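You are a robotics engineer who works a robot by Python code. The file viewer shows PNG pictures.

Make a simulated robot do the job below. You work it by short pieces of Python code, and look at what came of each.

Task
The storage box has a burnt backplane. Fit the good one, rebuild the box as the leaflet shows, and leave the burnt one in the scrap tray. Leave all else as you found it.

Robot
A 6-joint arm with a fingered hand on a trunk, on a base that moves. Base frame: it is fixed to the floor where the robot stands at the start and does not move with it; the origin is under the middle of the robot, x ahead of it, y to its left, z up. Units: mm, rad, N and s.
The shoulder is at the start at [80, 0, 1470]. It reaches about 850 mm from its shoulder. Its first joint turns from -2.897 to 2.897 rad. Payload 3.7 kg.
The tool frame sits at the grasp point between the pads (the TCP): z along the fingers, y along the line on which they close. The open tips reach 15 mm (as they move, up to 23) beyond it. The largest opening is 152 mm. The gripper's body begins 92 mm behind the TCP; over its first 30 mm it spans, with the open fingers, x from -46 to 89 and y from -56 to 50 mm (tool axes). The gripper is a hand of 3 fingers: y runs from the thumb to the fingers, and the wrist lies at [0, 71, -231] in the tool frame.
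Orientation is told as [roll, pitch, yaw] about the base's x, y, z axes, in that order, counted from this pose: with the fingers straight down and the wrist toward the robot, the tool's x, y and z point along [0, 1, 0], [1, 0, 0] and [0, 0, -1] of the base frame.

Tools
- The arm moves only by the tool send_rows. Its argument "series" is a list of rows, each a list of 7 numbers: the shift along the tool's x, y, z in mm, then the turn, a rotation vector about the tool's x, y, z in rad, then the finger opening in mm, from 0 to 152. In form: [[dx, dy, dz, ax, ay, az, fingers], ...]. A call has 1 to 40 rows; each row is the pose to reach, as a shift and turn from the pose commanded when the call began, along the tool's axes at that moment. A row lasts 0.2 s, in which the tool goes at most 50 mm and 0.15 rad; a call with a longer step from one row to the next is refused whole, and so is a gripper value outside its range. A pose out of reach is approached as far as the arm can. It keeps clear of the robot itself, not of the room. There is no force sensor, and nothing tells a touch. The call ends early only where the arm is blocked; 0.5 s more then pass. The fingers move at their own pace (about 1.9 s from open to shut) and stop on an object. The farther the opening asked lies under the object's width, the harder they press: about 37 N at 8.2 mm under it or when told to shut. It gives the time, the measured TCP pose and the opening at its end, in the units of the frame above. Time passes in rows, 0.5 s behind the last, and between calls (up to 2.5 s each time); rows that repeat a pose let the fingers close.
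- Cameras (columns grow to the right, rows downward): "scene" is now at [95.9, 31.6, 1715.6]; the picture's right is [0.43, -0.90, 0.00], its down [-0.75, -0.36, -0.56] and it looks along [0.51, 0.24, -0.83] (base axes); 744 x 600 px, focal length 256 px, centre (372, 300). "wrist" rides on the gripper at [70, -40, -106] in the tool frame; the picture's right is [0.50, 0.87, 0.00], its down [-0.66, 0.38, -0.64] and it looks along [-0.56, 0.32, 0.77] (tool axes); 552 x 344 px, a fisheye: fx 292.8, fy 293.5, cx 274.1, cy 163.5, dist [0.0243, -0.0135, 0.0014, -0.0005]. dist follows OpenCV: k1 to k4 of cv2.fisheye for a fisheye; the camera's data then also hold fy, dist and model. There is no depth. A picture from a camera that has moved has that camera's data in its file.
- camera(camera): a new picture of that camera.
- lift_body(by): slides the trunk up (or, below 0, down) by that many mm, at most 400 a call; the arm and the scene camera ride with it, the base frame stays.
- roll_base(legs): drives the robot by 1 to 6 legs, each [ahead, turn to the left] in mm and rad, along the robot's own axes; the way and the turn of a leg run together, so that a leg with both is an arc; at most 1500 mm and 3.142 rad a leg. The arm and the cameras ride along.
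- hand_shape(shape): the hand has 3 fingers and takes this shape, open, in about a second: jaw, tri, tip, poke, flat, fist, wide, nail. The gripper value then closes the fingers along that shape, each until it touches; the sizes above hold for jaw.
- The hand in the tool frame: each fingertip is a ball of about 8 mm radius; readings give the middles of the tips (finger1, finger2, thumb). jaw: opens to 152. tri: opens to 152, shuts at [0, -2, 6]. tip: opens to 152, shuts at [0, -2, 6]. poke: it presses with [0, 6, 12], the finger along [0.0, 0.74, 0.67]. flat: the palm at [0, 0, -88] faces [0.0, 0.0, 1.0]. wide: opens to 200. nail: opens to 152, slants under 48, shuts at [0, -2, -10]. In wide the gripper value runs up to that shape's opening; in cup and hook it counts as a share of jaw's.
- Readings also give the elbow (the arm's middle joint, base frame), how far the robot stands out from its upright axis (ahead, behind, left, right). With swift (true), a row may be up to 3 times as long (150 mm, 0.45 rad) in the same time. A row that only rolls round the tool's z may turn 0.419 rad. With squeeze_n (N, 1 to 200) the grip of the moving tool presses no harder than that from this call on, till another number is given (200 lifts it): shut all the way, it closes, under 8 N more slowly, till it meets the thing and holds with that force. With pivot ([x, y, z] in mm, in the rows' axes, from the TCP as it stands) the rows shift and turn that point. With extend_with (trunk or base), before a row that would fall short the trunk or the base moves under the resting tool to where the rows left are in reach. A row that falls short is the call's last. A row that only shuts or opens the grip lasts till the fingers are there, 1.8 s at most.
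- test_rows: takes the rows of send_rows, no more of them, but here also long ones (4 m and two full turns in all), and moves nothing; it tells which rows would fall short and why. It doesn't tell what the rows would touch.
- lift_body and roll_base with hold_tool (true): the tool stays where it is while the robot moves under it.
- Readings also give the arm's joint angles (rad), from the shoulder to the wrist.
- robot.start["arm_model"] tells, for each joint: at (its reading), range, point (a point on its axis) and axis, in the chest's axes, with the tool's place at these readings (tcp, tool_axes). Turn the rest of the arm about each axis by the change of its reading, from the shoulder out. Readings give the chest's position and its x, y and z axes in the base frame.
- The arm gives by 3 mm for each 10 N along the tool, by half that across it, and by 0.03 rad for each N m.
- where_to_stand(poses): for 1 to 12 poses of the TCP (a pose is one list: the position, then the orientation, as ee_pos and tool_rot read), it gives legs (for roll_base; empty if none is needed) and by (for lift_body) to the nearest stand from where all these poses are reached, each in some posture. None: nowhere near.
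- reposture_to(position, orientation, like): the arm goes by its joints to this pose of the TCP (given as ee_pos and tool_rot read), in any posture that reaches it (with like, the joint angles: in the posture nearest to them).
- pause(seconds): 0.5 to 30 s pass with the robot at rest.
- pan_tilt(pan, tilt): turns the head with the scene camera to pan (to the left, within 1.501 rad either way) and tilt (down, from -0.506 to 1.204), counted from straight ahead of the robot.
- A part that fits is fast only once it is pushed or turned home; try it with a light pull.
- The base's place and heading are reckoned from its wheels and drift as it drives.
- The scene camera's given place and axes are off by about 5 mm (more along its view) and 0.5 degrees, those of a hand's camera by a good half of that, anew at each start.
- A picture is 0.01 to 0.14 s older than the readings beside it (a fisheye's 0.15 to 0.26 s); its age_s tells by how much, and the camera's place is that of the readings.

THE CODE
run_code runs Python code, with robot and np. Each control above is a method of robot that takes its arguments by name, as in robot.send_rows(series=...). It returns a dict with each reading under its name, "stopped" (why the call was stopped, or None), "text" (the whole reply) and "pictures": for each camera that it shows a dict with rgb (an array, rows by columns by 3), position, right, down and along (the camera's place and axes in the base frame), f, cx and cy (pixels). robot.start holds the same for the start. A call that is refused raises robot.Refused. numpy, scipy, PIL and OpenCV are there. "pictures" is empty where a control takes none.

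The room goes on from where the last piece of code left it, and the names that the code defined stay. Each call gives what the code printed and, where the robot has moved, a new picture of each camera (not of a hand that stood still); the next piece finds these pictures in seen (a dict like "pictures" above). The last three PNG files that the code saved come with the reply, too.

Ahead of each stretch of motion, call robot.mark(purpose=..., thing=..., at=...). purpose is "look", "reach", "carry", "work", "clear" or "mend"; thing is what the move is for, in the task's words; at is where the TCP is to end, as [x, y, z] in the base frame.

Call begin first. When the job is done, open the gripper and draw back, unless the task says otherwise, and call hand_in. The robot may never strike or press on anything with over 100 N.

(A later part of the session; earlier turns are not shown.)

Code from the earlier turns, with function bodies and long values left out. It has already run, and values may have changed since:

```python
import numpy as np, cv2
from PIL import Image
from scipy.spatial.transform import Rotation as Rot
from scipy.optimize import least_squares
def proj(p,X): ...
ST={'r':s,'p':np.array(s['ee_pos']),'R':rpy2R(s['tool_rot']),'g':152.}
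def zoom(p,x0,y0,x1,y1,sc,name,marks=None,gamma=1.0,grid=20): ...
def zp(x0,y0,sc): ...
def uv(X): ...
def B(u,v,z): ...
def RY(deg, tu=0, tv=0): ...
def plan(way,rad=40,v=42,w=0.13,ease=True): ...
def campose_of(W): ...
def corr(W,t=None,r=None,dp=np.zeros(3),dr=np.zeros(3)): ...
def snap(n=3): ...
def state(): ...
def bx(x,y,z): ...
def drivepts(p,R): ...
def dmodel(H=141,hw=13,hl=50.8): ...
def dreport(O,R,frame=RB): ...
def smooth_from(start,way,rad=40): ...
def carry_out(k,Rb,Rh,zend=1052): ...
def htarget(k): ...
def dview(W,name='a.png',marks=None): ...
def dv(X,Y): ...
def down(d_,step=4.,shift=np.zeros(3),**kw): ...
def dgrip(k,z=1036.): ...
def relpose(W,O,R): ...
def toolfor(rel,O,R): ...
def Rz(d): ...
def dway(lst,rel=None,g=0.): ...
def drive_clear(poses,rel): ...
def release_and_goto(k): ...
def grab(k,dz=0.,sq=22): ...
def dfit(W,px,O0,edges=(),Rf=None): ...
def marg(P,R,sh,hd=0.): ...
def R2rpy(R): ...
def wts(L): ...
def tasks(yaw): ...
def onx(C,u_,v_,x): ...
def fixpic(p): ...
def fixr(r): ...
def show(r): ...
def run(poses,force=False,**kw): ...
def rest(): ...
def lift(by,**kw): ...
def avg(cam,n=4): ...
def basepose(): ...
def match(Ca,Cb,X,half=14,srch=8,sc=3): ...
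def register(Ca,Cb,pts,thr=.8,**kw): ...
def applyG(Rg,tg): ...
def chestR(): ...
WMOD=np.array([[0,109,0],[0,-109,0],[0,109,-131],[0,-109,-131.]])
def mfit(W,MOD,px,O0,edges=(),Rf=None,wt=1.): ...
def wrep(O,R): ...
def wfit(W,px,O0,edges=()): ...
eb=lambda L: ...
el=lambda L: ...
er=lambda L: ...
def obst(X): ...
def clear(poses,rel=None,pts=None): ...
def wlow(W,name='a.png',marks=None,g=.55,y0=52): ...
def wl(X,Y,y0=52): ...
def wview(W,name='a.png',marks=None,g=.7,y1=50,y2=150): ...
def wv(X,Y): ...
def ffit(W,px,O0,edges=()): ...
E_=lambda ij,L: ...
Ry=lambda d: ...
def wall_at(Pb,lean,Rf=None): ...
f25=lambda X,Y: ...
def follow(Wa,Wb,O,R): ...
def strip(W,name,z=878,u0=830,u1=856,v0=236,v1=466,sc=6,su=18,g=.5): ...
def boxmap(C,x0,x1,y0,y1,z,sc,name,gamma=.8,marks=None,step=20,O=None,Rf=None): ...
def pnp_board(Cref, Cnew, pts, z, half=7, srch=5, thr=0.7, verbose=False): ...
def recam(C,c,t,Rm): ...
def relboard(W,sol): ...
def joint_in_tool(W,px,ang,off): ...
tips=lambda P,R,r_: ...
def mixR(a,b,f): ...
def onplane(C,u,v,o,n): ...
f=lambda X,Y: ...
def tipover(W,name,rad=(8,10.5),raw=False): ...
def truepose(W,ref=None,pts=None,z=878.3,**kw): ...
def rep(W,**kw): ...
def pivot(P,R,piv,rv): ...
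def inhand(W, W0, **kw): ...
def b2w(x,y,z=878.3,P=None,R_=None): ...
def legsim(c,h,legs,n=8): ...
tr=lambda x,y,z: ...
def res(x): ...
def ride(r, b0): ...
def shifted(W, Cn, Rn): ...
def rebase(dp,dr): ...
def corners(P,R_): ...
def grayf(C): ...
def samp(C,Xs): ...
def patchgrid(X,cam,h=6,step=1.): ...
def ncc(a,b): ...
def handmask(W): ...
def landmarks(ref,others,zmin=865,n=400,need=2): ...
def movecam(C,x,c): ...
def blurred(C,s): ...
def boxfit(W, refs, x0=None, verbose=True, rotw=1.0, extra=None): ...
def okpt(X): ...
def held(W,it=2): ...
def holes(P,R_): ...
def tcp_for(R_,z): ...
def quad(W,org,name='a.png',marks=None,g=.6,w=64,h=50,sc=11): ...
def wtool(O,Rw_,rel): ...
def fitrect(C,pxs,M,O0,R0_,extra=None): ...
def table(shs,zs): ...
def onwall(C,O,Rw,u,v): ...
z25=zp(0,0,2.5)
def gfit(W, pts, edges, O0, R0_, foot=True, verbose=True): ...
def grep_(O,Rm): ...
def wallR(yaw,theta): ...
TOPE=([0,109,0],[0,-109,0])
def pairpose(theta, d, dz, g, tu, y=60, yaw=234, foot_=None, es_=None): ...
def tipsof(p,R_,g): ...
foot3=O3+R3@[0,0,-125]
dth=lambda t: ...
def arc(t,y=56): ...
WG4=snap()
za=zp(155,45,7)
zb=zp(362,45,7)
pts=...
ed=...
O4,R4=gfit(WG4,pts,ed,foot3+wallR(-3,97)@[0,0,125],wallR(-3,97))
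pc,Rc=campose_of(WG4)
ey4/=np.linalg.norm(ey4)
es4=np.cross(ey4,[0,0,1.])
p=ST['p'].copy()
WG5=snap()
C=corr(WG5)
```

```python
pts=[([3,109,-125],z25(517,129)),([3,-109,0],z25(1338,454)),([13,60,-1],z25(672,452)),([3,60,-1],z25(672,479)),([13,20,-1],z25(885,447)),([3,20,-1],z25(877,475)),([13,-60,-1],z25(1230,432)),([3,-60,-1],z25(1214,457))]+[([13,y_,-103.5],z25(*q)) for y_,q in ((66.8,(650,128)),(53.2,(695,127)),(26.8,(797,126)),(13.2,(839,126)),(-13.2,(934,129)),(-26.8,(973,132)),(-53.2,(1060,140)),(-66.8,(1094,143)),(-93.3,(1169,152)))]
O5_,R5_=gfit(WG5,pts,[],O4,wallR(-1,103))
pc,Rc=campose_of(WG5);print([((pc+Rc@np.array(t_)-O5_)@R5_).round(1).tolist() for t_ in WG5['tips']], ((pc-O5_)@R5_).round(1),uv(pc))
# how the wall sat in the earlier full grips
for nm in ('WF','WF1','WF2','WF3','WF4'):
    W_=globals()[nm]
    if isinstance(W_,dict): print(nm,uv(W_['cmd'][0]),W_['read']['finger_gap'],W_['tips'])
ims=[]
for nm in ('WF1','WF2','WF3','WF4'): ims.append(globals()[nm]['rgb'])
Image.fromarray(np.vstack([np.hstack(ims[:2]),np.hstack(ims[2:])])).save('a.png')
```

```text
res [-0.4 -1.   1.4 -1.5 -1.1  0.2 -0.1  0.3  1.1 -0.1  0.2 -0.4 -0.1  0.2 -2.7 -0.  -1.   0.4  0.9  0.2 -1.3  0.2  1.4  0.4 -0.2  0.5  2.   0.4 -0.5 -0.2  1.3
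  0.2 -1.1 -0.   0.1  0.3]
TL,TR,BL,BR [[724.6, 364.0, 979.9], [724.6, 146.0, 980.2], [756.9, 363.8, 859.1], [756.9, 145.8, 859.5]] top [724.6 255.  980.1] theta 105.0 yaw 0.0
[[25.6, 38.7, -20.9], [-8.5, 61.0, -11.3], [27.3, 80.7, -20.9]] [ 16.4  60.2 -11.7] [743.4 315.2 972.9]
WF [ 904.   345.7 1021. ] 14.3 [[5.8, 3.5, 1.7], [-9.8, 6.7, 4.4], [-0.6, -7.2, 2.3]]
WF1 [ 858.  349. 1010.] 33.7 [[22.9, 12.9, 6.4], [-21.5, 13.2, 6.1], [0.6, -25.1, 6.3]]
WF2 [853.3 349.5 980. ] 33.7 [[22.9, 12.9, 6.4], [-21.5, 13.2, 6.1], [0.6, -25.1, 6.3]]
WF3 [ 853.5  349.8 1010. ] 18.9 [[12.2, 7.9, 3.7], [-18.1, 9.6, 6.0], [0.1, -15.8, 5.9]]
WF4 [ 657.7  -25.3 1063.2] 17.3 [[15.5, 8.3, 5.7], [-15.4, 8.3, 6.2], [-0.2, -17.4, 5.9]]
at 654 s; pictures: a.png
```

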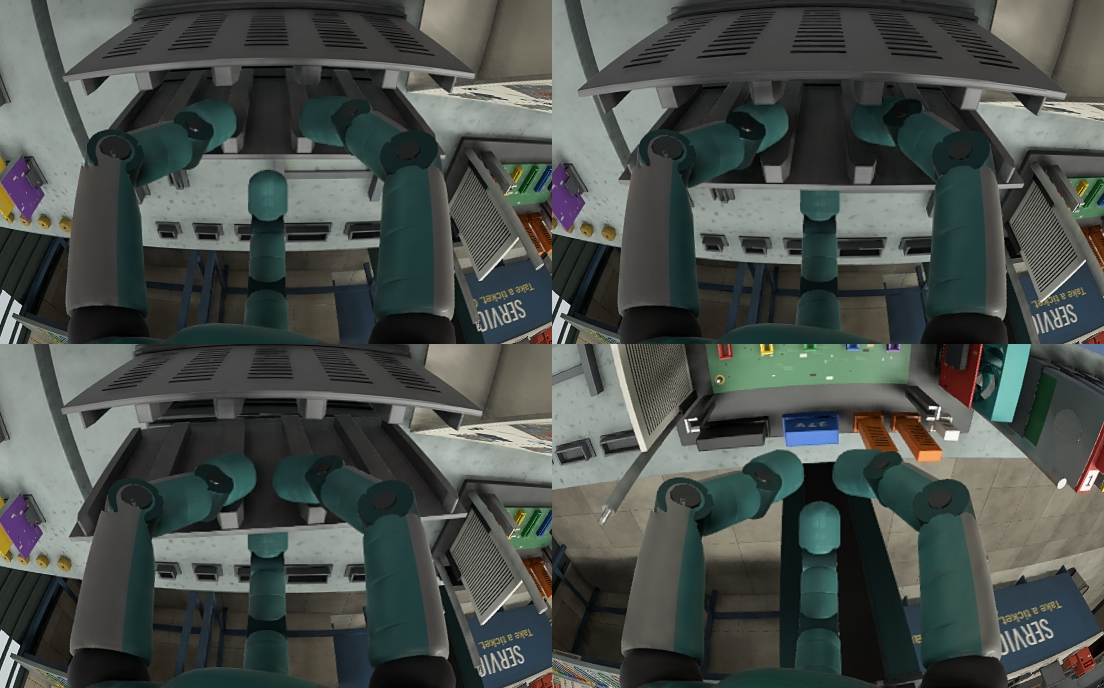

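```python
tgt=B(749.5,254.2,972.5)
run(plan([(tgt,RY(240),33)],v=11))
rest();WG6=snap();state()
C=corr(WG6)
zoom(WG6,0,0,552,344,2.5,'a.png',gamma=.8,marks=proj(C,O5_+R5_@[0,0,-125]+(WMOD+[0,0,125])@wallR(0,102.5).T))
```

```text
rows 8 margin 0.053 max dq 0.03 bad [] q end [-0.63  0.35  0.    1.75  0.23 -1.43  2.83]
{'stopped': None, 't': 655.6, 'finger_gap': 32.3, 'joint angles': [-0.637, 0.347, 0.0, 1.737, 0.223, -1.422, 2.831], 'robot x, y, heading': [334.0, 12.7, 0.272]} chest z 1412.1
meas-cmd uv [-0.6  1.1 -2. ] [-0.002 -0.006 -0.   ]
tcp [748.8 255.3 970.4] cmd [749.5 254.2 972.5] rot err [-0.002 -0.006 -0.   ] gap 32.3 [[20.9, 12.3, 6.5], [-20.9, 12.0, 6.1], [0.2, -24.2, 6.1]]
at 656 s; pictures: scene, wrist, a.png
```

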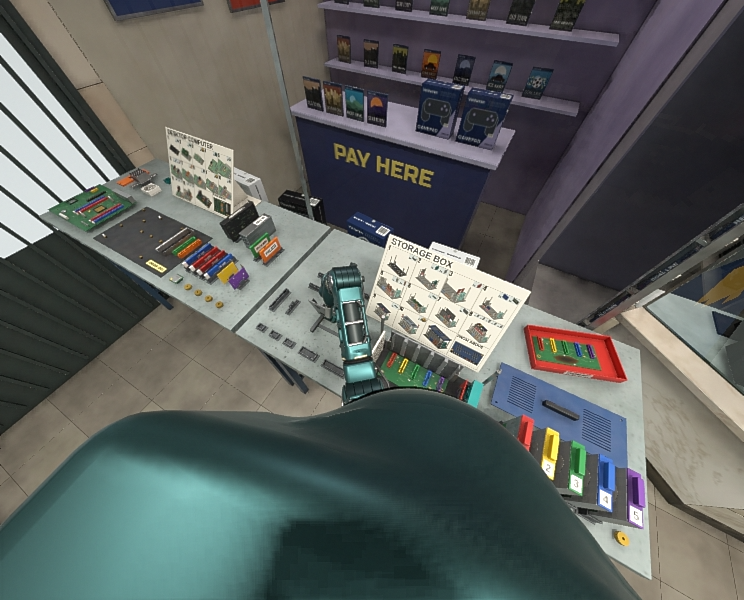

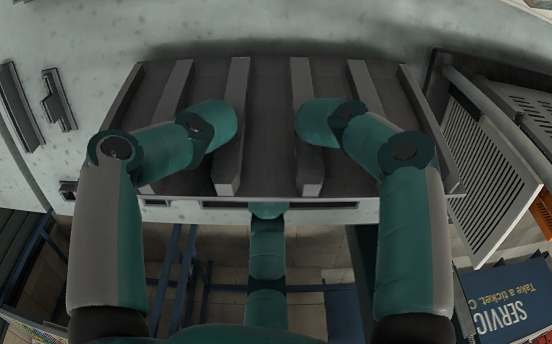

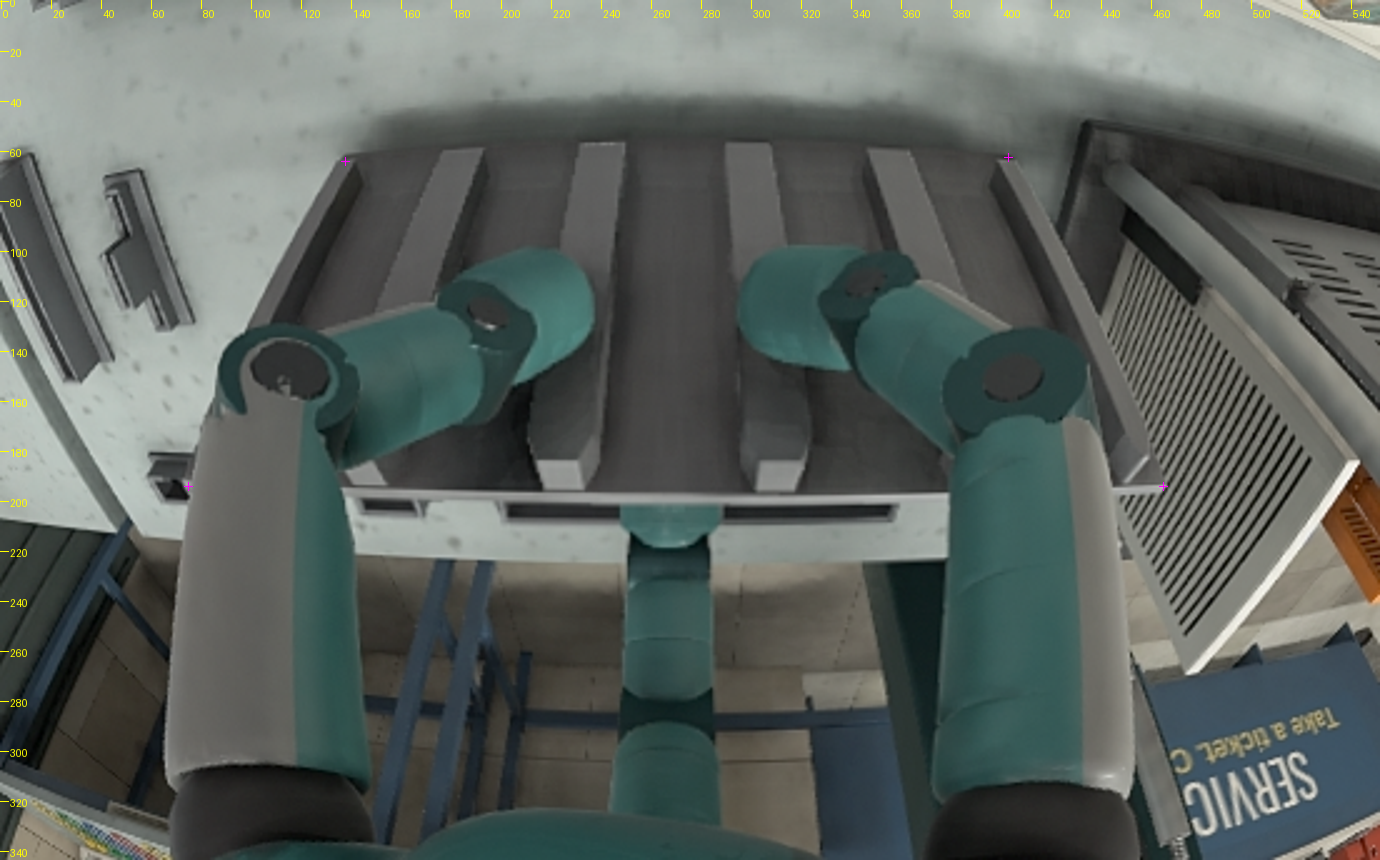

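```python
L_=[]
for k,W_ in list(globals().items()):
    if isinstance(W_,dict) and 'cmd' in W_ and 'read' in W_ and 'rgb' in W_:
        L_.append((W_['read']['t'],k,uv(W_['cmd'][0]).tolist(),W_['read']['finger_gap'],W_['tips']))
for x in sorted(L_):
    if 250<x[0]<420: print(x)
```

```text
(250.6, 'LID0', [704.2, -49.6, 1058.5], 16.8, [[18.4, 11.1, 6.9], [-9.3, 4.8, 2.9], [0.3, -9.3, 3.6]])
(252.8, 'LID1', [704.2, -49.6, 1072.5], 16.6, [[19.7, 10.6, 8.1], [-7.4, 4.7, 1.5], [-0.1, -5.0, 1.4]])
(255.1, 'LID2', [704.7, -50.1, 1096.5], 16.6, [[19.7, 10.6, 8.1], [-7.4, 4.7, 1.5], [-0.1, -5.0, 1.4]])
(261.6, 'LID3', [821.0, -434.0, 922.0], 16.6, [[19.7, 10.6, 8.1], [-6.7, 4.1, 1.3], [-0.1, -5.0, 1.4]])
(263.1, 'LID4', [821.0, -434.0, 893.0], 17.2, [[18.6, 10.6, 6.6], [-6.7, 4.1, 1.3], [0.1, -5.9, 0.6]])
(267.8, 'LID6', [821.0, -434.0, 1104.0], 51.3, [[28.8, 17.4, 6.1], [-29.0, 16.4, 6.2], [0.1, -34.0, 6.3]])
(276.5, 'CD0', [712.0, -104.9, 1090.0], 45.3, [[26.6, 15.7, 5.9], [-26.6, 16.1, 6.2], [0.0, -31.4, 6.2]])
(276.5, 'D0', [712.0, -104.9, 1090.0], 45.3, [[26.6, 15.7, 5.9], [-26.6, 16.1, 6.2], [0.0, -31.4, 6.2]])
(278.3, 'D1', [705.3, -105.5, 1036.0], 36.2, [[23.1, 13.4, 6.8], [-22.8, 12.7, 5.9], [-0.1, -26.7, 7.0]])
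(279.9, 'D2', [705.3, -105.5, 1036.0], 15.2, [[18.2, 11.1, 8.0], [-7.9, 4.8, 1.8], [0.0, -8.1, 3.6]])
(283.7, 'D3', [705.1, -100.9, 1047.7], 14.8, [[17.7, 11.1, 8.2], [-6.9, 4.6, 1.6], [-0.2, -5.4, 0.7]])
(286.7, 'D4', [705.1, -100.4, 1172.7], 14.9, [[17.7, 11.1, 8.2], [-6.9, 4.6, 1.6], [-0.2, -5.4, 0.7]])
(291.7, 'D5', [655.0, -518.6, 1088.4], 15.0, [[17.4, 9.6, 7.8], [-6.9, 4.6, 1.6], [-0.2, -5.4, 0.7]])
(294.2, 'D6', [656.0, -518.5, 1060.2], 14.9, [[17.4, 9.6, 7.8], [-6.9, 4.6, 1.6], [-0.2, -5.4, 0.7]])
(295.9, 'D7', [652.8, -519.5, 1046.2], 14.9, [[17.4, 9.6, 7.8], [-6.9, 4.6, 1.6], [-0.2, -5.4, 0.7]])
(301.2, 'D8', [652.8, -519.5, 1016.2], 15.0, [[17.4, 9.6, 7.8], [-5.5, 3.9, 0.8], [-0.2, -5.4, 0.7]])
(329.5, 'E0', [701.2, -25.1, 1037.0], 36.3, [[23.0, 13.5, 5.3], [-23.5, 12.5, 6.0], [0.2, -27.3, 6.0]])
(341.6, 'E2', [700.7, -18.3, 1168.5], 14.4, [[18.4, 11.0, 6.5], [-2.6, 2.0, 1.6], [-0.7, -7.3, 3.2]])
(356.4, 'G2', [701.4, 14.9, 1037.0], 36.2, [[22.7, 13.5, 6.7], [-23.6, 13.0, 5.9], [0.2, -26.7, 5.5]])
(359.8, 'G2b', [701.4, 21.2, 1054.6], 12.1, [[21.4, 12.4, 6.9], [-2.0, 0.4, -2.5], [-0.5, -11.4, 6.8]])
(368.7, 'E4', [650.6, -352.1, 1045.1], 12.1, [[21.0, 11.7, 7.2], [-2.0, 0.4, -2.5], [-0.2, -10.3, 7.4]])
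(376.9, 'G1', [701.5, 54.9, 1037.0], 36.9, [[23.0, 12.5, 6.4], [-23.3, 12.4, 6.3], [0.3, -25.7, 5.7]])
(380.4, 'G1b', [701.6, 61.2, 1054.6], 25.9, [[18.7, 11.7, 5.5], [-6.4, 3.9, 0.0], [-0.5, -7.0, -1.4]])
(389.0, 'C1', [701.5, 59.1, 1168.0], 18.5, [[17.0, 9.3, 5.7], [-7.4, 4.2, 2.4], [0.1, -6.6, 0.7]])
(389.0, 'E1', [701.5, 59.1, 1168.0], 18.5, [[17.0, 9.3, 5.7], [-7.4, 4.2, 2.4], [0.1, -6.6, 0.7]])
(394.7, 'C3', [649.2, -301.4, 1057.3], 18.5, [[17.0, 9.3, 5.7], [-7.4, 4.2, 2.4], [0.1, -6.6, 0.7]])
(394.7, 'E3', [649.2, -301.4, 1057.3], 18.5, [[17.0, 9.3, 5.7], [-7.4, 4.2, 2.4], [0.1, -6.6, 0.7]])
(398.0, 'H1W', [650.3, -300.9, 1018.2], 18.7, [[17.0, 9.3, 5.7], [-7.4, 4.2, 2.4], [0.4, -7.1, 0.3]])
(402.2, 'CA', [757.7, -29.9, 1062.0], 35.2, [[22.3, 12.0, 5.8], [-23.5, 12.4, 6.0], [-0.5, -27.0, 6.2]])
(402.2, 'WA', [757.7, -29.9, 1062.0], 35.2, [[22.3, 12.0, 5.8], [-23.5, 12.4, 6.0], [-0.5, -27.0, 6.2]])
(406.6, 'CB', [757.7, -29.9, 1062.0], 35.2, [[22.3, 12.0, 5.8], [-23.5, 12.4, 6.0], [-0.5, -27.0, 6.2]])
(406.6, 'WB', [757.7, -29.9, 1062.0], 35.2, [[22.3, 12.0, 5.8], [-23.5, 12.4, 6.0], [-0.5, -27.0, 6.2]])
(408.8, 'CC', [756.7, -29.4, 986.0], 33.7, [[21.9, 13.1, 6.1], [-23.5, 12.4, 6.0], [-0.6, -25.8, 5.4]])
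(408.8, 'WC', [756.7, -29.4, 986.0], 33.7, [[21.9, 13.1, 6.1], [-23.5, 12.4, 6.0], [-0.6, -25.8, 5.4]])
(412.6, 'WD', [755.7, -29.9, 1000.0], 13.2, [[6.2, 3.4, 2.2], [-9.8, 6.7, 4.4], [-0.6, -7.2, 2.3]])
(415.1, 'CE', [755.7, -29.9, 1062.0], 13.0, [[5.8, 3.5, 1.7], [-9.8, 6.7, 4.4], [-0.6, -7.2, 2.3]])
(415.1, 'WE', [755.7, -29.9, 1062.0], 13.0, [[5.8, 3.5, 1.7], [-9.8, 6.7, 4.4], [-0.6, -7.2, 2.3]])
(419.9, 'CF', [904.0, 345.7, 1021.0], 14.3, [[5.8, 3.5, 1.7], [-9.8, 6.7, 4.4], [-0.6, -7.2, 2.3]])
(419.9, 'WF', [904.0, 345.7, 1021.0], 14.3, [[5.8, 3.5, 1.7], [-9.8, 6.7, 4.4], [-0.6, -7.2, 2.3]])
at 656 s; pictures: none, as the robot has not moved
```

```python
sel=[x for x in sorted(L_) if 420<x[0]<470]
for x in sel: print(x)
names=[];seen_t=set()
for x in sel:
    if x[0] not in seen_t: seen_t.add(x[0]);names.append(x[1])
names=names[:9]
ims=[(255*(globals()[n]['rgb']/255.)**.7).astype(np.uint8) for n in names]
while len(ims)%3: ims.append(ims[0]*0)
Image.fromarray(np.vstack([np.hstack(ims[i:i+3]) for i in range(0,len(ims),3)])).save('a.png');print(names)
```

```text
(421.6, 'CG', [903.9, 350.4, 999.6], 14.3, [[5.8, 3.5, 1.7], [-9.8, 6.7, 4.4], [-0.6, -7.2, 2.3]])
(421.6, 'WG', [903.9, 350.4, 999.6], 14.3, [[5.8, 3.5, 1.7], [-9.8, 6.7, 4.4], [-0.6, -7.2, 2.3]])
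(423.0, 'WH', [904.8, 348.3, 993.6], 14.3, [[5.8, 3.5, 1.7], [-9.8, 6.7, 4.4], [-0.6, -7.2, 2.3]])
(424.6, 'WI', [904.8, 348.8, 987.6], 14.3, [[5.8, 3.5, 1.7], [-9.8, 6.7, 4.4], [-0.6, -7.2, 2.3]])
(427.2, 'WJ', [904.8, 348.8, 972.6], 14.2, [[5.8, 3.5, 1.7], [-9.8, 6.7, 4.4], [-0.6, -7.2, 2.3]])
(432.8, 'CK', [658.7, -28.5, 1040.0], 39.6, [[24.6, 13.8, 5.9], [-25.1, 13.8, 6.2], [0.2, -29.3, 6.5]])
(432.8, 'WK', [658.7, -28.5, 1040.0], 39.6, [[24.6, 13.8, 5.9], [-25.1, 13.8, 6.2], [0.2, -29.3, 6.5]])
(436.3, 'WL0', [662.7, -27.9, 982.0], 14.9, [[6.0, 3.3, 1.4], [-15.4, 8.8, 5.6], [-0.2, -5.9, 2.1]])
(438.1, 'CL', [662.7, -27.9, 996.0], 14.8, [[6.0, 3.3, 1.4], [-15.4, 8.8, 5.6], [-0.2, -5.9, 2.1]])
(438.1, 'WL', [662.7, -27.9, 996.0], 14.8, [[6.0, 3.3, 1.4], [-15.4, 8.8, 5.6], [-0.2, -5.9, 2.1]])
(440.5, 'WM', [659.2, -28.5, 1050.0], 13.4, [[6.0, 3.3, 1.4], [-15.4, 9.5, 6.9], [-0.2, -5.9, 2.1]])
(440.5, 'w_', [659.2, -28.5, 1050.0], 13.4, [[6.0, 3.3, 1.4], [-15.4, 9.5, 6.9], [-0.2, -5.9, 2.1]])
(445.6, 'CN', [844.8, 350.2, 1004.1], 11.8, [[4.7, 3.5, 0.9], [-13.1, 8.3, 5.9], [-0.2, -5.9, 2.1]])
(445.6, 'WN', [844.8, 350.2, 1004.1], 11.8, [[4.7, 3.5, 0.9], [-13.1, 8.3, 5.9], [-0.2, -5.9, 2.1]])
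(447.2, 'CO', [842.1, 351.2, 991.7], 11.8, [[4.7, 3.5, 0.9], [-13.1, 8.3, 5.9], [-0.2, -5.9, 2.1]])
(447.2, 'WO', [842.1, 351.2, 991.7], 11.8, [[4.7, 3.5, 0.9], [-13.1, 8.3, 5.9], [-0.2, -5.9, 2.1]])
(449.2, 'CP_', [841.7, 349.2, 981.7], 11.7, [[4.7, 3.5, 0.9], [-13.1, 8.3, 5.9], [0.3, -5.9, 3.3]])
(449.2, 'WP', [841.7, 349.2, 981.7], 11.7, [[4.7, 3.5, 0.9], [-13.1, 8.3, 5.9], [0.3, -5.9, 3.3]])
(450.7, 'CQ', [841.7, 348.9, 987.2], 11.7, [[4.7, 3.5, 0.9], [-13.1, 8.3, 5.9], [0.3, -5.9, 3.3]])
(450.7, 'WQ', [841.7, 348.9, 987.2], 11.7, [[4.7, 3.5, 0.9], [-13.1, 8.3, 5.9], [0.3, -5.9, 3.3]])
(452.5, 'WR', [841.5, 348.3, 981.2], 11.7, [[4.7, 3.5, 0.9], [-13.1, 8.3, 5.9], [0.3, -5.9, 3.3]])
(454.5, 'WS', [846.6, 348.3, 968.0], 11.8, [[4.7, 3.5, 0.9], [-13.1, 8.3, 5.9], [-0.6, -6.1, 2.6]])
(460.0, 'BA1', [720.7, -29.4, 935.0], 142.9, [[69.6, 39.8, 6.3], [-69.1, 40.0, 6.8], [0.0, -78.6, 6.6]])
(460.0, 'CB1', [720.7, -29.4, 935.0], 142.9, [[69.6, 39.8, 6.3], [-69.1, 40.0, 6.8], [0.0, -78.6, 6.6]])
(461.9, 'BA2', [720.0, -27.7, 883.3], 142.9, [[69.6, 39.8, 6.3], [-69.1, 40.0, 6.8], [0.0, -78.6, 6.6]])
(461.9, 'CB2', [720.0, -27.7, 883.3], 142.9, [[69.6, 39.8, 6.3], [-69.1, 40.0, 6.8], [0.0, -78.6, 6.6]])
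(461.9, 'CB2c', [720.0, -27.7, 883.3], 142.9, [[69.6, 39.8, 6.3], [-69.1, 40.0, 6.8], [0.0, -78.6, 6.6]])
(463.9, 'BA3', [717.7, -27.7, 880.1], 113.9, [[53.1, 31.1, 6.0], [-60.9, 34.9, 6.0], [0.6, -67.5, 7.1]])
(463.9, 'CB3', [717.7, -27.7, 880.1], 113.9, [[53.1, 31.1, 6.0], [-60.9, 34.9, 6.0], [0.6, -67.5, 7.1]])
(466.0, 'BA4', [717.7, -27.7, 892.1], 102.7, [[51.3, 29.0, 5.6], [-51.7, 30.0, 6.0], [0.3, -60.7, 6.3]])
(466.0, 'CB4', [717.7, -27.7, 892.1], 102.7, [[51.3, 29.0, 5.6], [-51.7, 30.0, 6.0], [0.3, -60.7, 6.3]])
(466.0, 'CB4c', [717.7, -27.7, 892.1], 102.7, [[51.3, 29.0, 5.6], [-51.7, 30.0, 6.0], [0.3, -60.7, 6.3]])
(468.5, 'BA5', [717.0, -29.2, 884.4], 118.4, [[58.7, 33.5, 6.9], [-59.4, 34.8, 5.8], [-0.7, -69.8, 6.3]])
(468.5, 'CB5', [717.0, -29.2, 884.4], 118.4, [[58.7, 33.5, 6.9], [-59.4, 34.8, 5.8], [-0.7, -69.8, 6.3]])
['CG', 'WH', 'WI', 'WJ', 'CK', 'WL0', 'CL', 'WM', 'CN']
at 656 s; pictures: a.png
```

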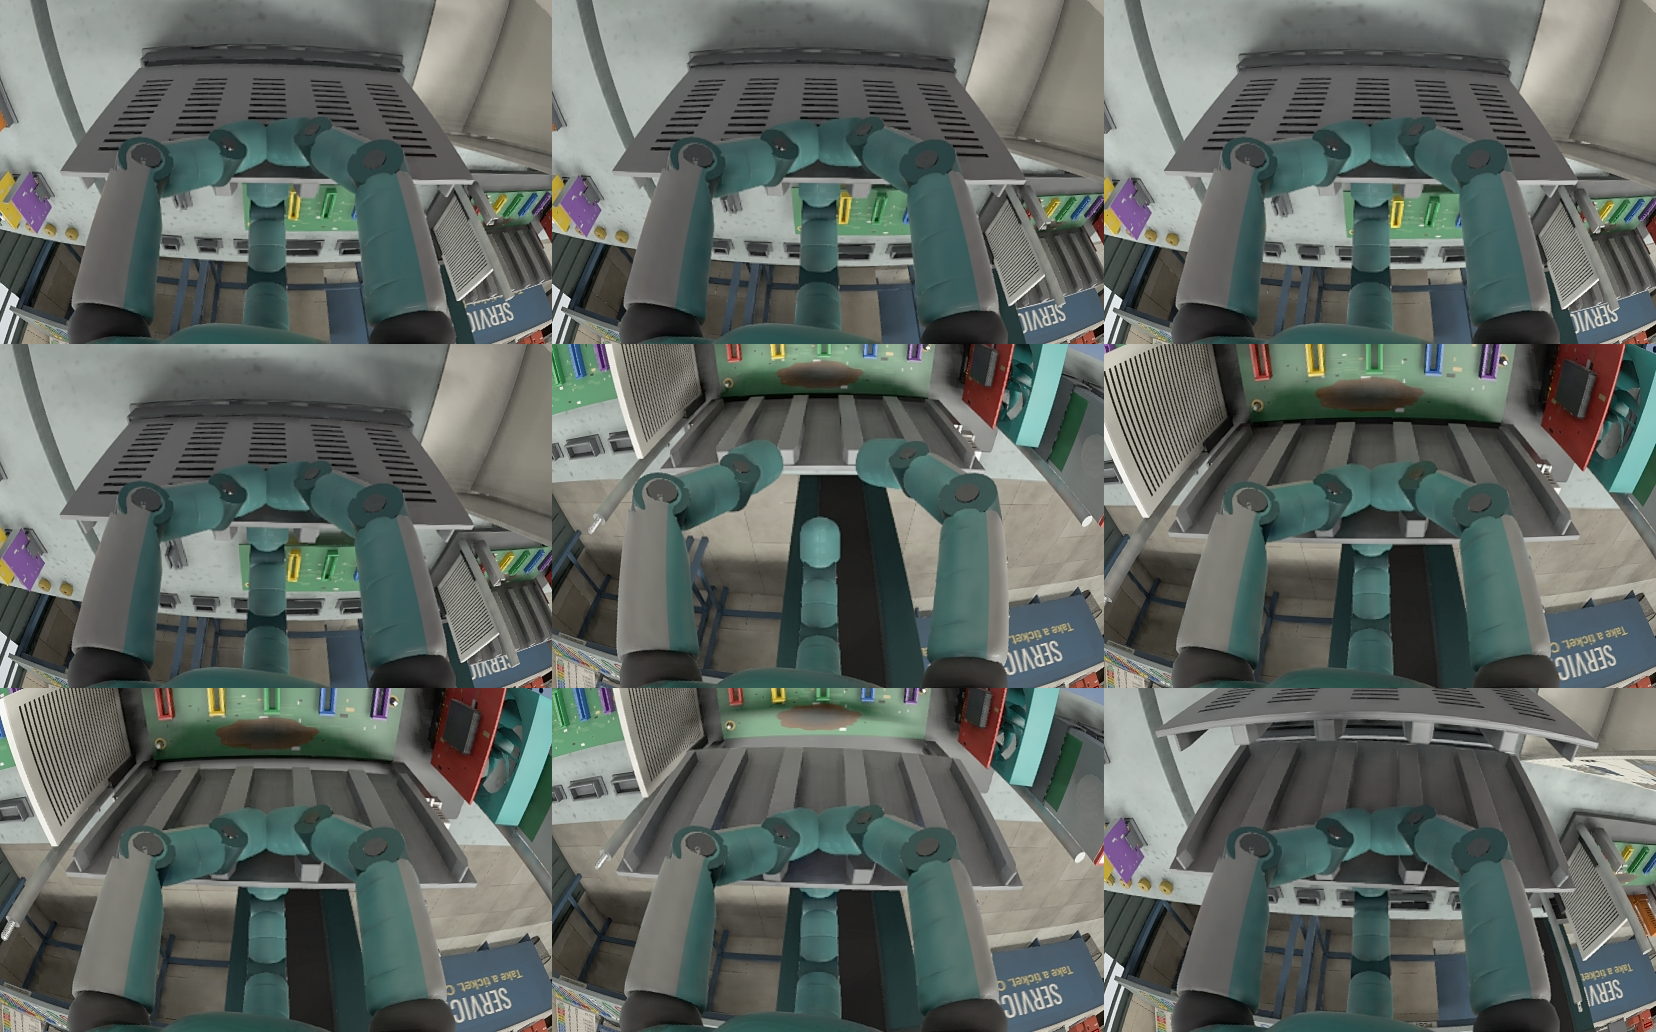

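```python
robot.mark(purpose="mend",thing="front side wall",at=ST['p'].tolist())
p=ST['p'].copy()
run([(p+B(-1,0,0),ST['R'],24),(p+B(-1.5,0,0),ST['R'],0)],squeeze_n=20)
rest();WG7=snap();state()
zoom(WG7,0,0,552,344,2.5,'a.png',gamma=.8)
```

```text
rows 2 margin 0.17 max dq 0.02 bad [] q end [-0.64  0.34  0.    1.75  0.23 -1.43  2.83]
{'stopped': None, 't': 657.9, 'finger_gap': 20.9, 'joint angles': [-0.644, 0.344, 0.0, 1.744, 0.215, -1.421, 2.836], 'robot x, y, heading': [334.0, 12.7, 0.272]} chest z 1412.1
meas-cmd uv [-1.6  1.5 -2.3] [-0.002 -0.006 -0.003]
tcp [746.3 255.6 970.1] cmd [748.  254.2 972.5] rot err [-0.002 -0.008 -0.003] gap 20.5 [[-2.3, -1.8, -3.7], [-14.2, 8.9, 5.1], [0.3, -14.3, 3.5]]
at 658 s; pictures: scene, wrist, a.png
```

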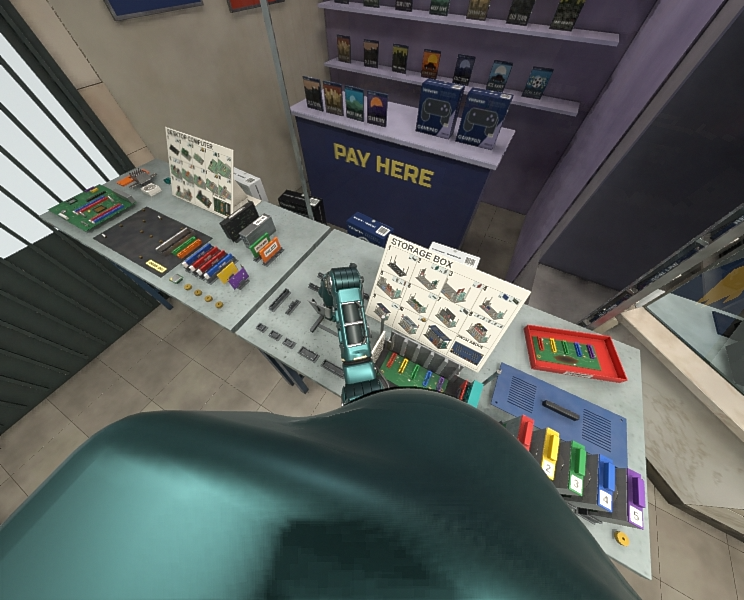

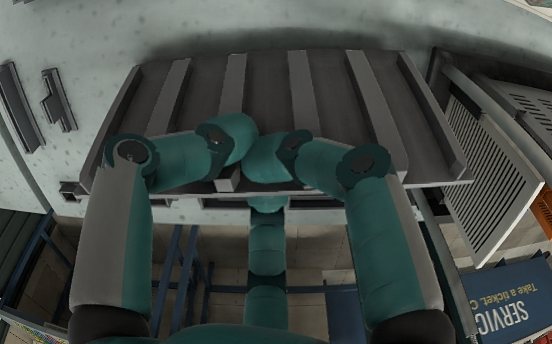

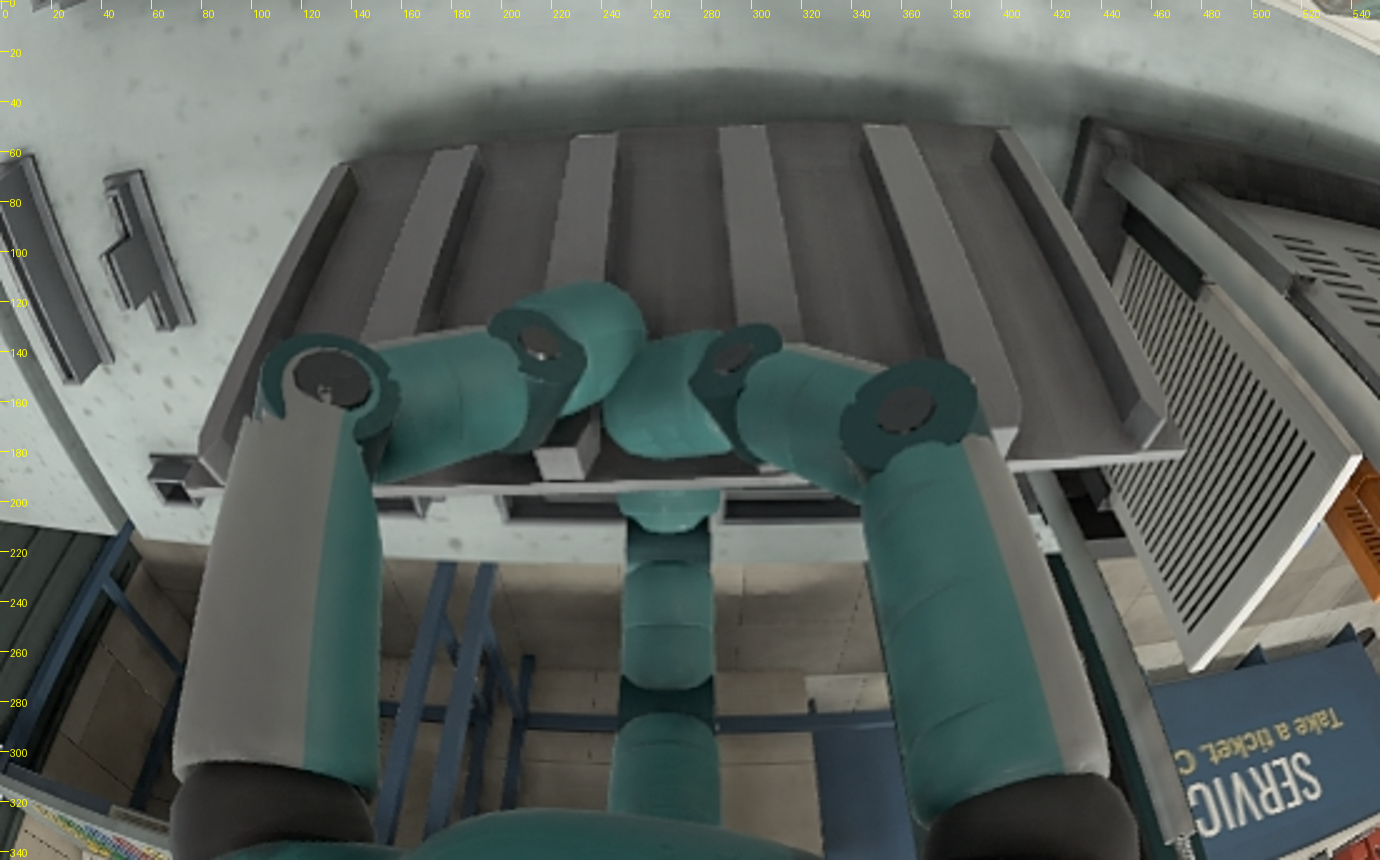

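```python
zoom(WG7,70,40,280,210,6.4,'a.png',gamma=.7,grid=10)
zoom(WG7,275,40,485,210,6.4,'b.png',gamma=.7,grid=10)
```

```text
at 658 s; pictures: a.png, b.png
```

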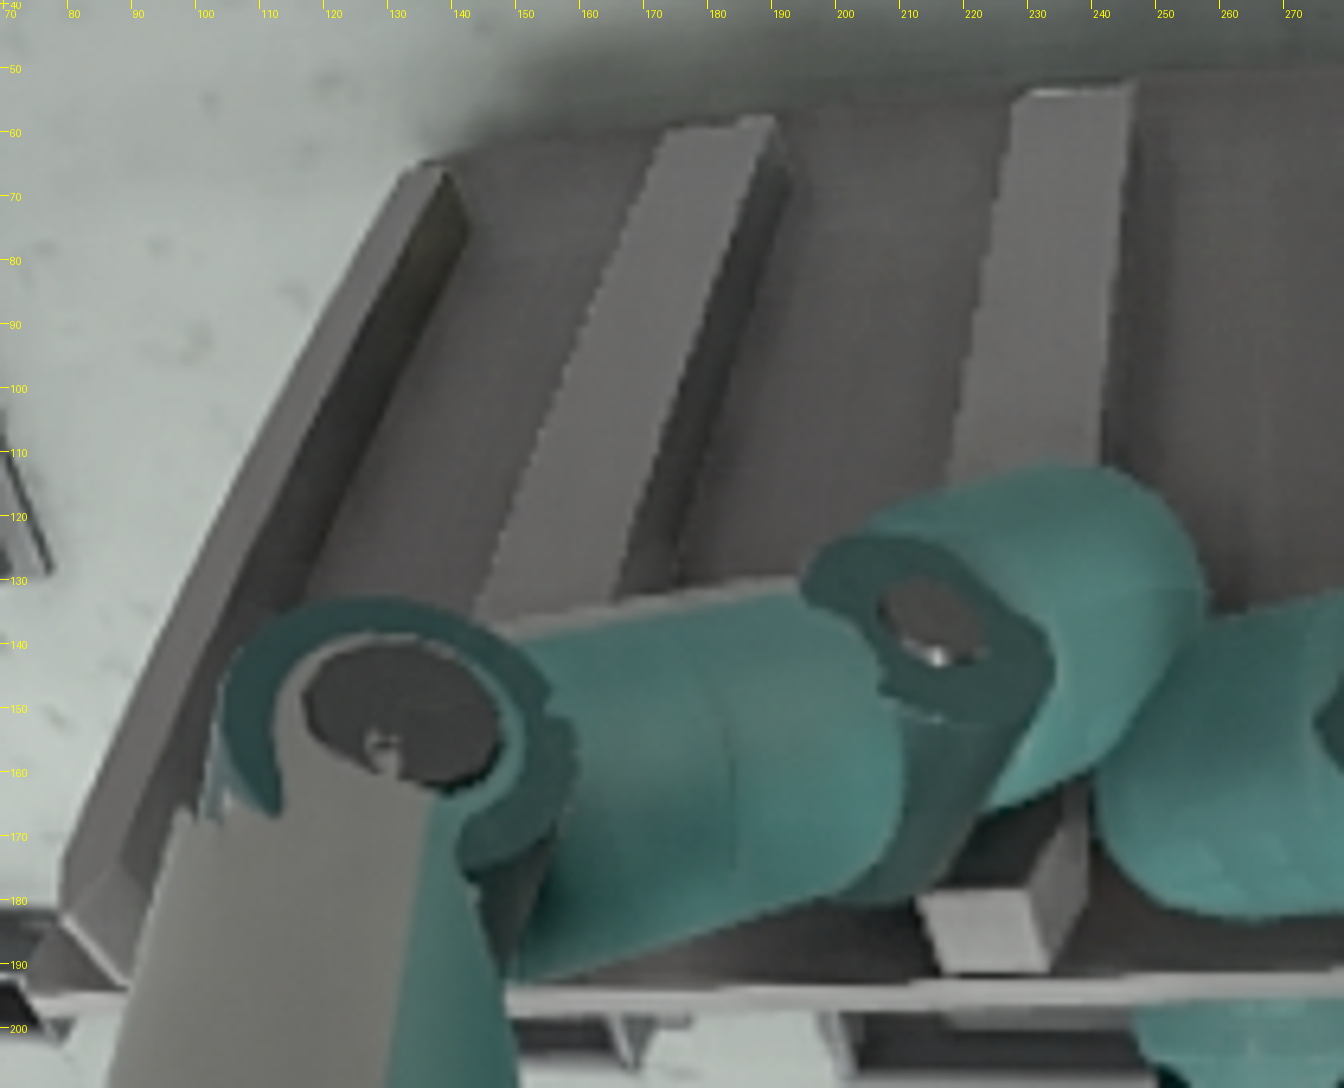

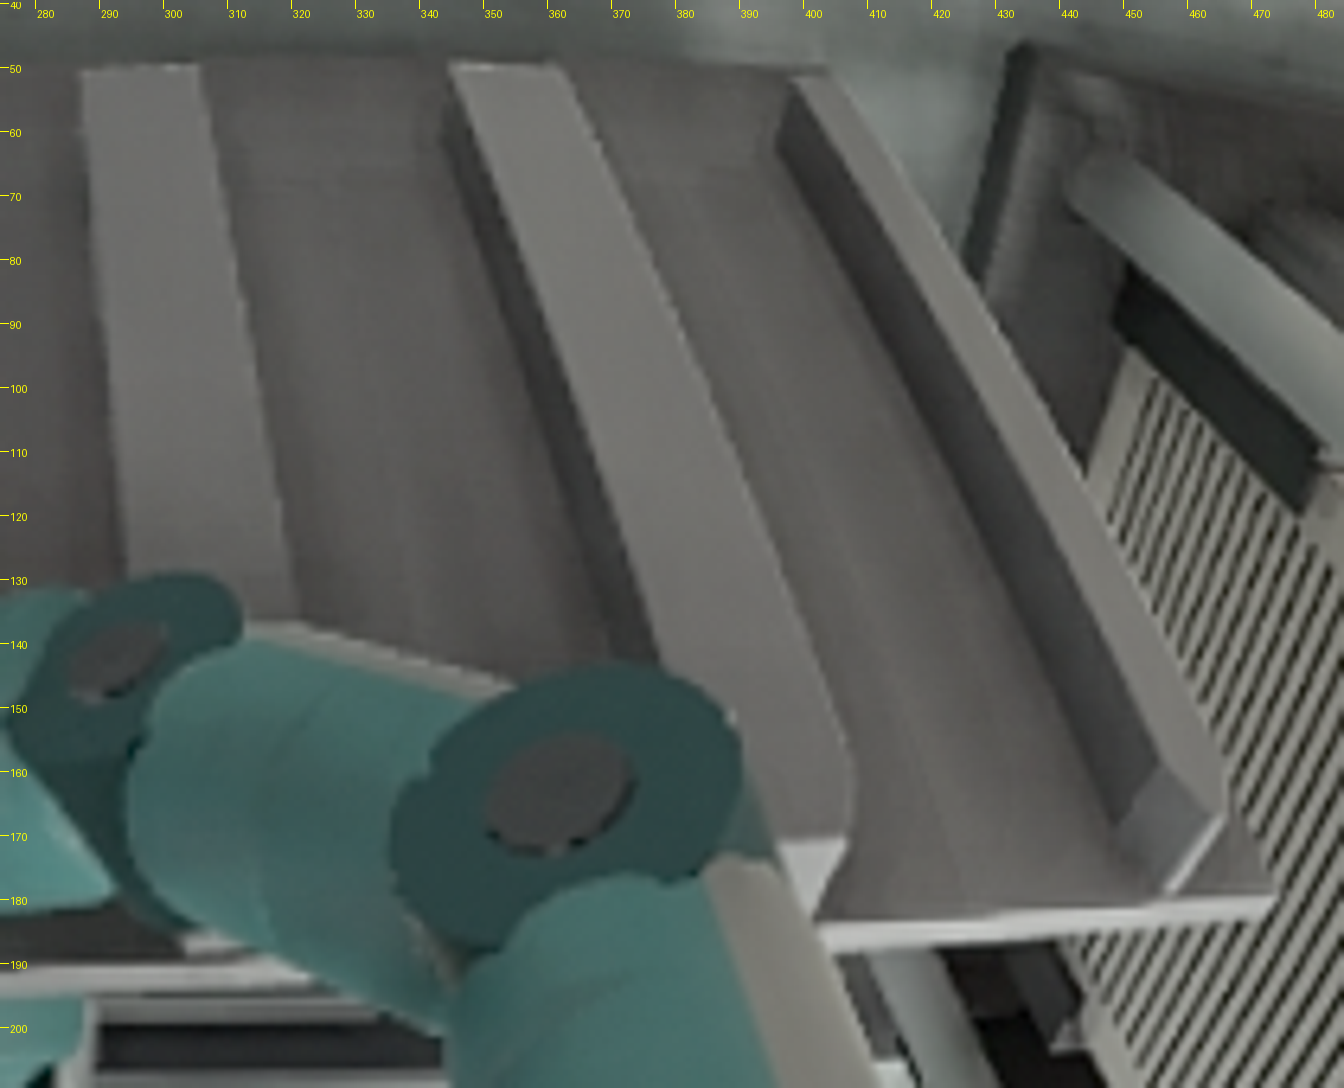

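```python
za=zp(70,40,6.4);zb=zp(275,40,6.4)
pts7=[([3,109,0],za(25,988)),([3,-109,0],zb(1280,893)),([3,-109,-125],zb(828,68)),([13,20,-1],za(970,890)),([3,20,-1],za(997,972)),([13,-63.75,-1],zb(847,839)),([13,-97.7,-1],zb(1221,820)),([13,97.7,-1],za(64,914))]+\
 [([13,y_,-103.5],q) for y_,q in ((93.3,za(444,167)),(66.8,za(666,128)),(53.2,za(778,116)),(26.8,za(1014,97)),(13.2,za(1135,86)),(-13.2,zb(79,70)),(-26.8,zb(199,65)),(-53.2,zb(450,63)),(-66.8,zb(559,66)),(-93.3,zb(792,78)))]
ed7=[(*TOPE,q) for q in (za(560,1013),za(1100,1003),zb(200,990),zb(900,947),zb(1200,922))]
O7,R7=gfit(WG7,pts7,ed7,O5_,wallR(3,103),foot=False)
pc,Rc=campose_of(WG7);print([((pc+Rc@np.array(t_)-O7)@R7).round(1).tolist() for t_ in WG7['tips']], ((pc-O7)@R7).round(1),uv(pc))
```

```text
res [-0.4  0.7 -0.2  0.4  0.7 -1.   0.3  0.4  0.2 -0.4 -0.7  0.3  0.2 -0.  -0.4  0.4  0.7 -0.7 -0.9  0.6 -0.3  0.3 -0.3 -0.4  0.6 -0.1 -0.6  0.3  0.7  0.5 -0.5
  0.7  1.4  0.5 -0.1  0.1  0.3  0.5  0.9  0.5  0.2]
TL,TR,BL,BR [[728.1, 364.0, 982.0], [737.4, 146.2, 980.6], [756.1, 365.9, 860.2], [765.3, 148.1, 858.8]] top [732.7 255.1 981.3] theta 103.0 yaw 2.4
[[12.0, 2.9, -9.2], [-5.3, 0.2, -14.3], [19.1, 11.9, -18.3]] [ 12.1   0.1 -13. ] [747.4 255.9 971.4]
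at 658 s; pictures: none, as the robot has not moved
```

```python
robot.mark(purpose="carry",thing="front side wall",at=bx(-42,21.5,987).tolist())
p=ST['p'].copy()
run([(p+[0,0,3],ST['R'],0),(p+[0,0,7],ST['R'],0)])
rest();WG8=snap();state()
def track(Wa,Wb,Oa,Ra,verbose=True):
    # follows the held wall from picture Wa (pose Oa, Ra) to Wb by its ribs' texture; gives the pose in Wb
    Ca,Cb=corr(Wa),corr(Wb);pa,Qa=campose_of(Wa);pb,Qb=campose_of(Wb)
    O0=pb+Qb@Qa.T@(Oa-pa);R0_=Qb@Qa.T@Ra
    M=[]
    for y in (93.3,66.8,53.2,26.8,13.2,-13.2,-26.8,-53.2,-66.8,-93.3):
        for z in (-103.5,-90,-75): M.append([13,y,z])
    M+=[[1.5,y,0] for y in (105,55,45,35,25,-70,-80,-90,-100,-107)]+[[13,20,-1],[13,-97.7,-1],[13,97.7,-1],[13,-63,-1]]
    M=np.array(M,float);ga=cv2.GaussianBlur(cv2.cvtColor(Wa['rgb'],cv2.COLOR_RGB2GRAY).astype(np.float32),(0,0),.8);gb=cv2.GaussianBlur(cv2.cvtColor(Wb['rgb'],cv2.COLOR_RGB2GRAY).astype(np.float32),(0,0),.8)
    from scipy.ndimage import map_coordinates as mc
    d=np.stack(np.meshgrid(np.arange(-4,5),np.arange(-4,5)),-1).reshape(-1,2);qa=proj(Ca,Oa+M@Ra.T)
    nz=lambda a:(a-a.mean(1,keepdims=True))/(a.std(1,keepdims=True)+1.5)
    sm=lambda g_,q:nz(mc(g_,[(q[:,None,1]+d[None,:,1]),(q[:,None,0]+d[None,:,0])],order=1,mode='nearest'))
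    A=sm(ga,qa);x=np.zeros(6)
    def f_(x):
        Rm=Rot.from_rotvec(x[3:]/100).as_matrix()@R0_;e=(sm(gb,proj(Cb,O0+x[:3]+M@Rm.T))-A)/9;n2=(e*e).sum(1,keepdims=True)
        return np.r_[(e/np.sqrt(1+n2/.3)).ravel(),x*.02]
    x=least_squares(f_,x,jac=lambda x:np.stack([(f_(x+.1*e_)-f_(x-.1*e_))/.2 for e_ in np.eye(6)],1),max_nfev=40).x
    if verbose: print('moved in the grip (wall axes) mm',(R0_.T@x[:3]).round(1),'deg',np.degrees(R0_.T@x[3:]/100).round(1),'cost',round(float((f_(x)**2).sum()),2))
    return O0+x[:3],Rot.from_rotvec(x[3:]/100).as_matrix()@R0_
O8,R8=track(WG7,WG8,O7,R7);grep_(O8,R8)
zoom(WG8,0,0,552,344,2.5,'a.png',gamma=.8,marks=proj(corr(WG8),O8+np.array([p_[0] for p_ in pts7])@R8.T))
```

```text
rows 2 margin 0.163 max dq 0.02 bad [] q end [-0.64  0.35  0.    1.77  0.23 -1.46  2.84]
{'stopped': None, 't': 659.3, 'finger_gap': 20.8, 'joint angles': [-0.642, 0.347, 0.0, 1.763, 0.215, -1.443, 2.841], 'robot x, y, heading': [334.0, 12.7, 0.272]} chest z 1412.1
meas-cmd uv [-0.8  0.6 -3.2] [-0.004 -0.008 -0.002]
tcp [747.3 254.8 976.4] cmd [748.  254.2 979.5] rot err [-0.004 -0.008 -0.002] gap 21.0 [[1.3, -0.5, -0.5], [-14.2, 8.9, 5.1], [0.3, -13.2, 3.5]]
moved in the grip (wall axes) mm [ 0.1 -0.2  0.4] deg [-0.   0.4  0.2] cost 2.58
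TL,TR,BL,BR [[727.9, 363.9, 988.1], [737.9, 146.2, 987.2], [755.0, 365.7, 866.1], [765.0, 147.9, 865.2]] top [732.9 255.  987.6] theta 102.6 yaw 2.6
at 660 s; pictures: scene, wrist, a.png
```

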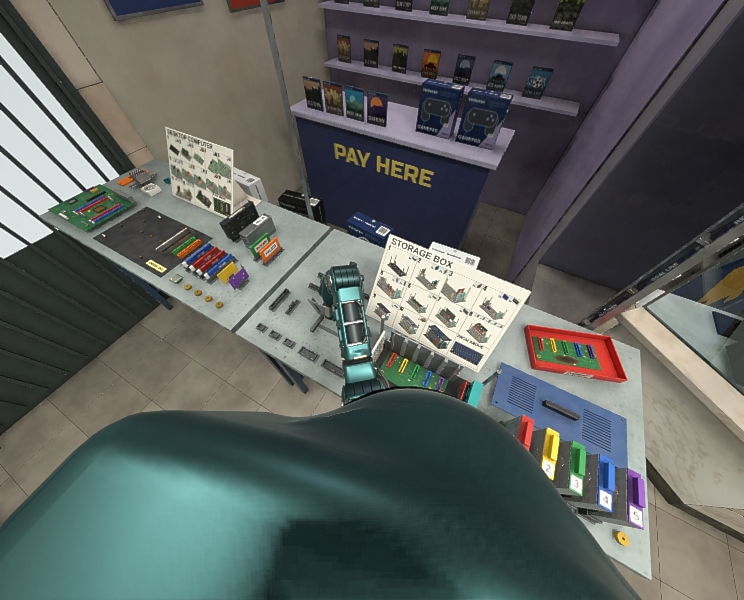

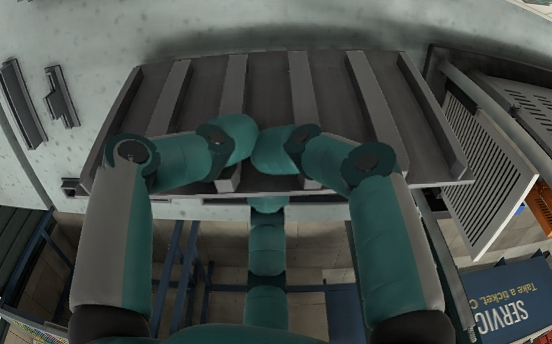

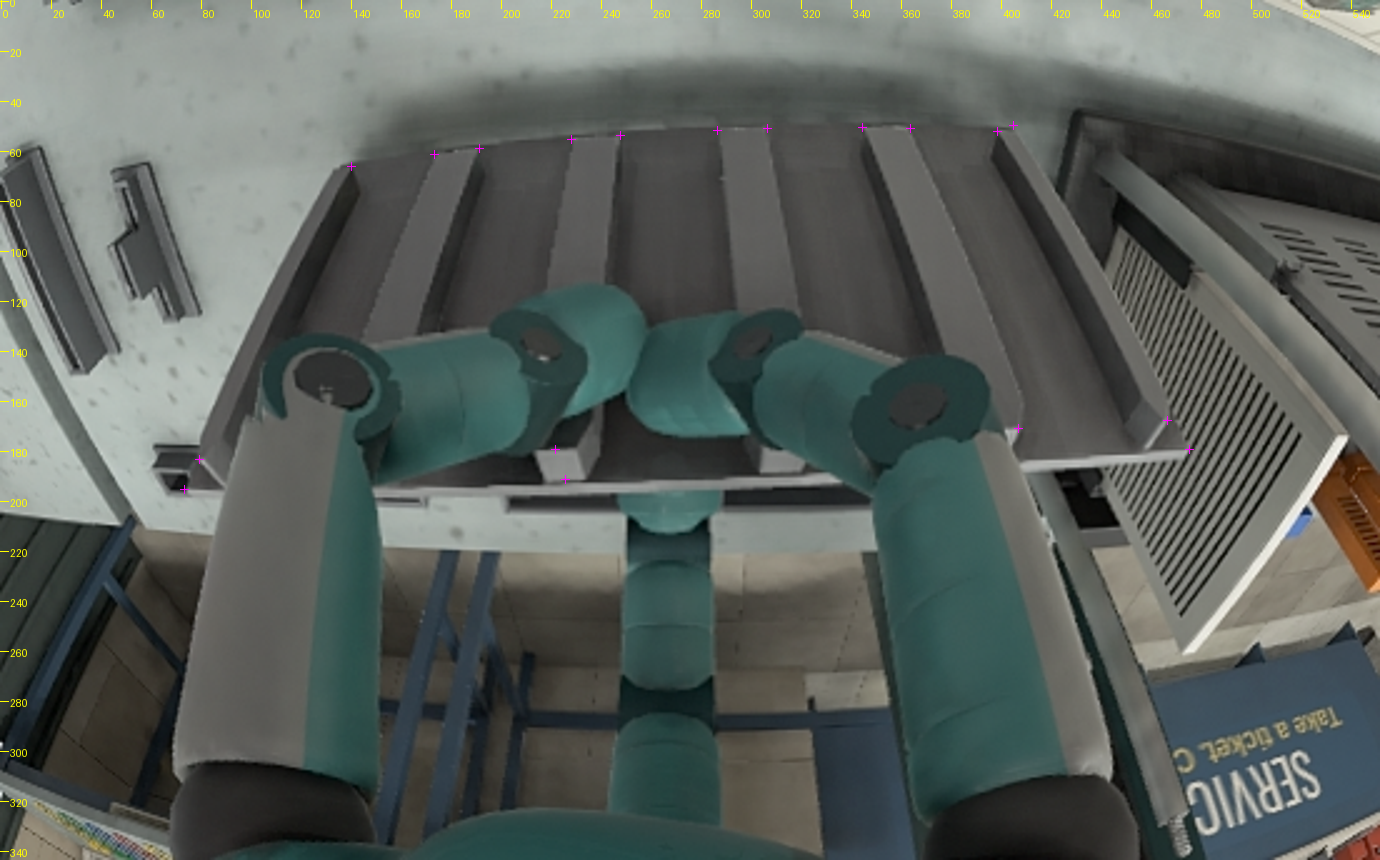

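```python
r=fixr(robot.pause(seconds=2));ST['r']=r
WG9=snap();state()
O9,R9=track(WG8,WG9,O8,R8);grep_(O9,R9)
pc,Rc=campose_of(WG9);print([((pc+Rc@np.array(t_)-O9)@R9).round(1).tolist() for t_ in WG9['tips']])
print(np.abs(WG9['rgb'].astype(int)-WG8['rgb']).mean())
zoom(WG9,170,90,370,220,6.5,'a.png',gamma=.7,grid=10)
```

```text
tcp [747.3 254.9 976.4] cmd [748.  254.2 979.5] rot err [-0.004 -0.008 -0.002] gap 21.0 [[1.8, 0.5, -0.6], [-14.2, 8.9, 5.1], [0.3, -13.2, 3.5]]
moved in the grip (wall axes) mm [ 0.  -0.1  0.1] deg [ 0.1  0.2 -0.2] cost 1.04
TL,TR,BL,BR [[728.1, 363.9, 988.3], [737.6, 146.1, 987.1], [754.9, 365.8, 866.3], [764.4, 148.0, 865.0]] top [732.8 255.  987.7] theta 102.4 yaw 2.5
[[13.4, -1.0, -13.0], [-5.4, 0.6, -14.8], [18.6, 11.3, -18.4]]
2.700693742276149
at 662 s; pictures: scene, wrist, a.png
```

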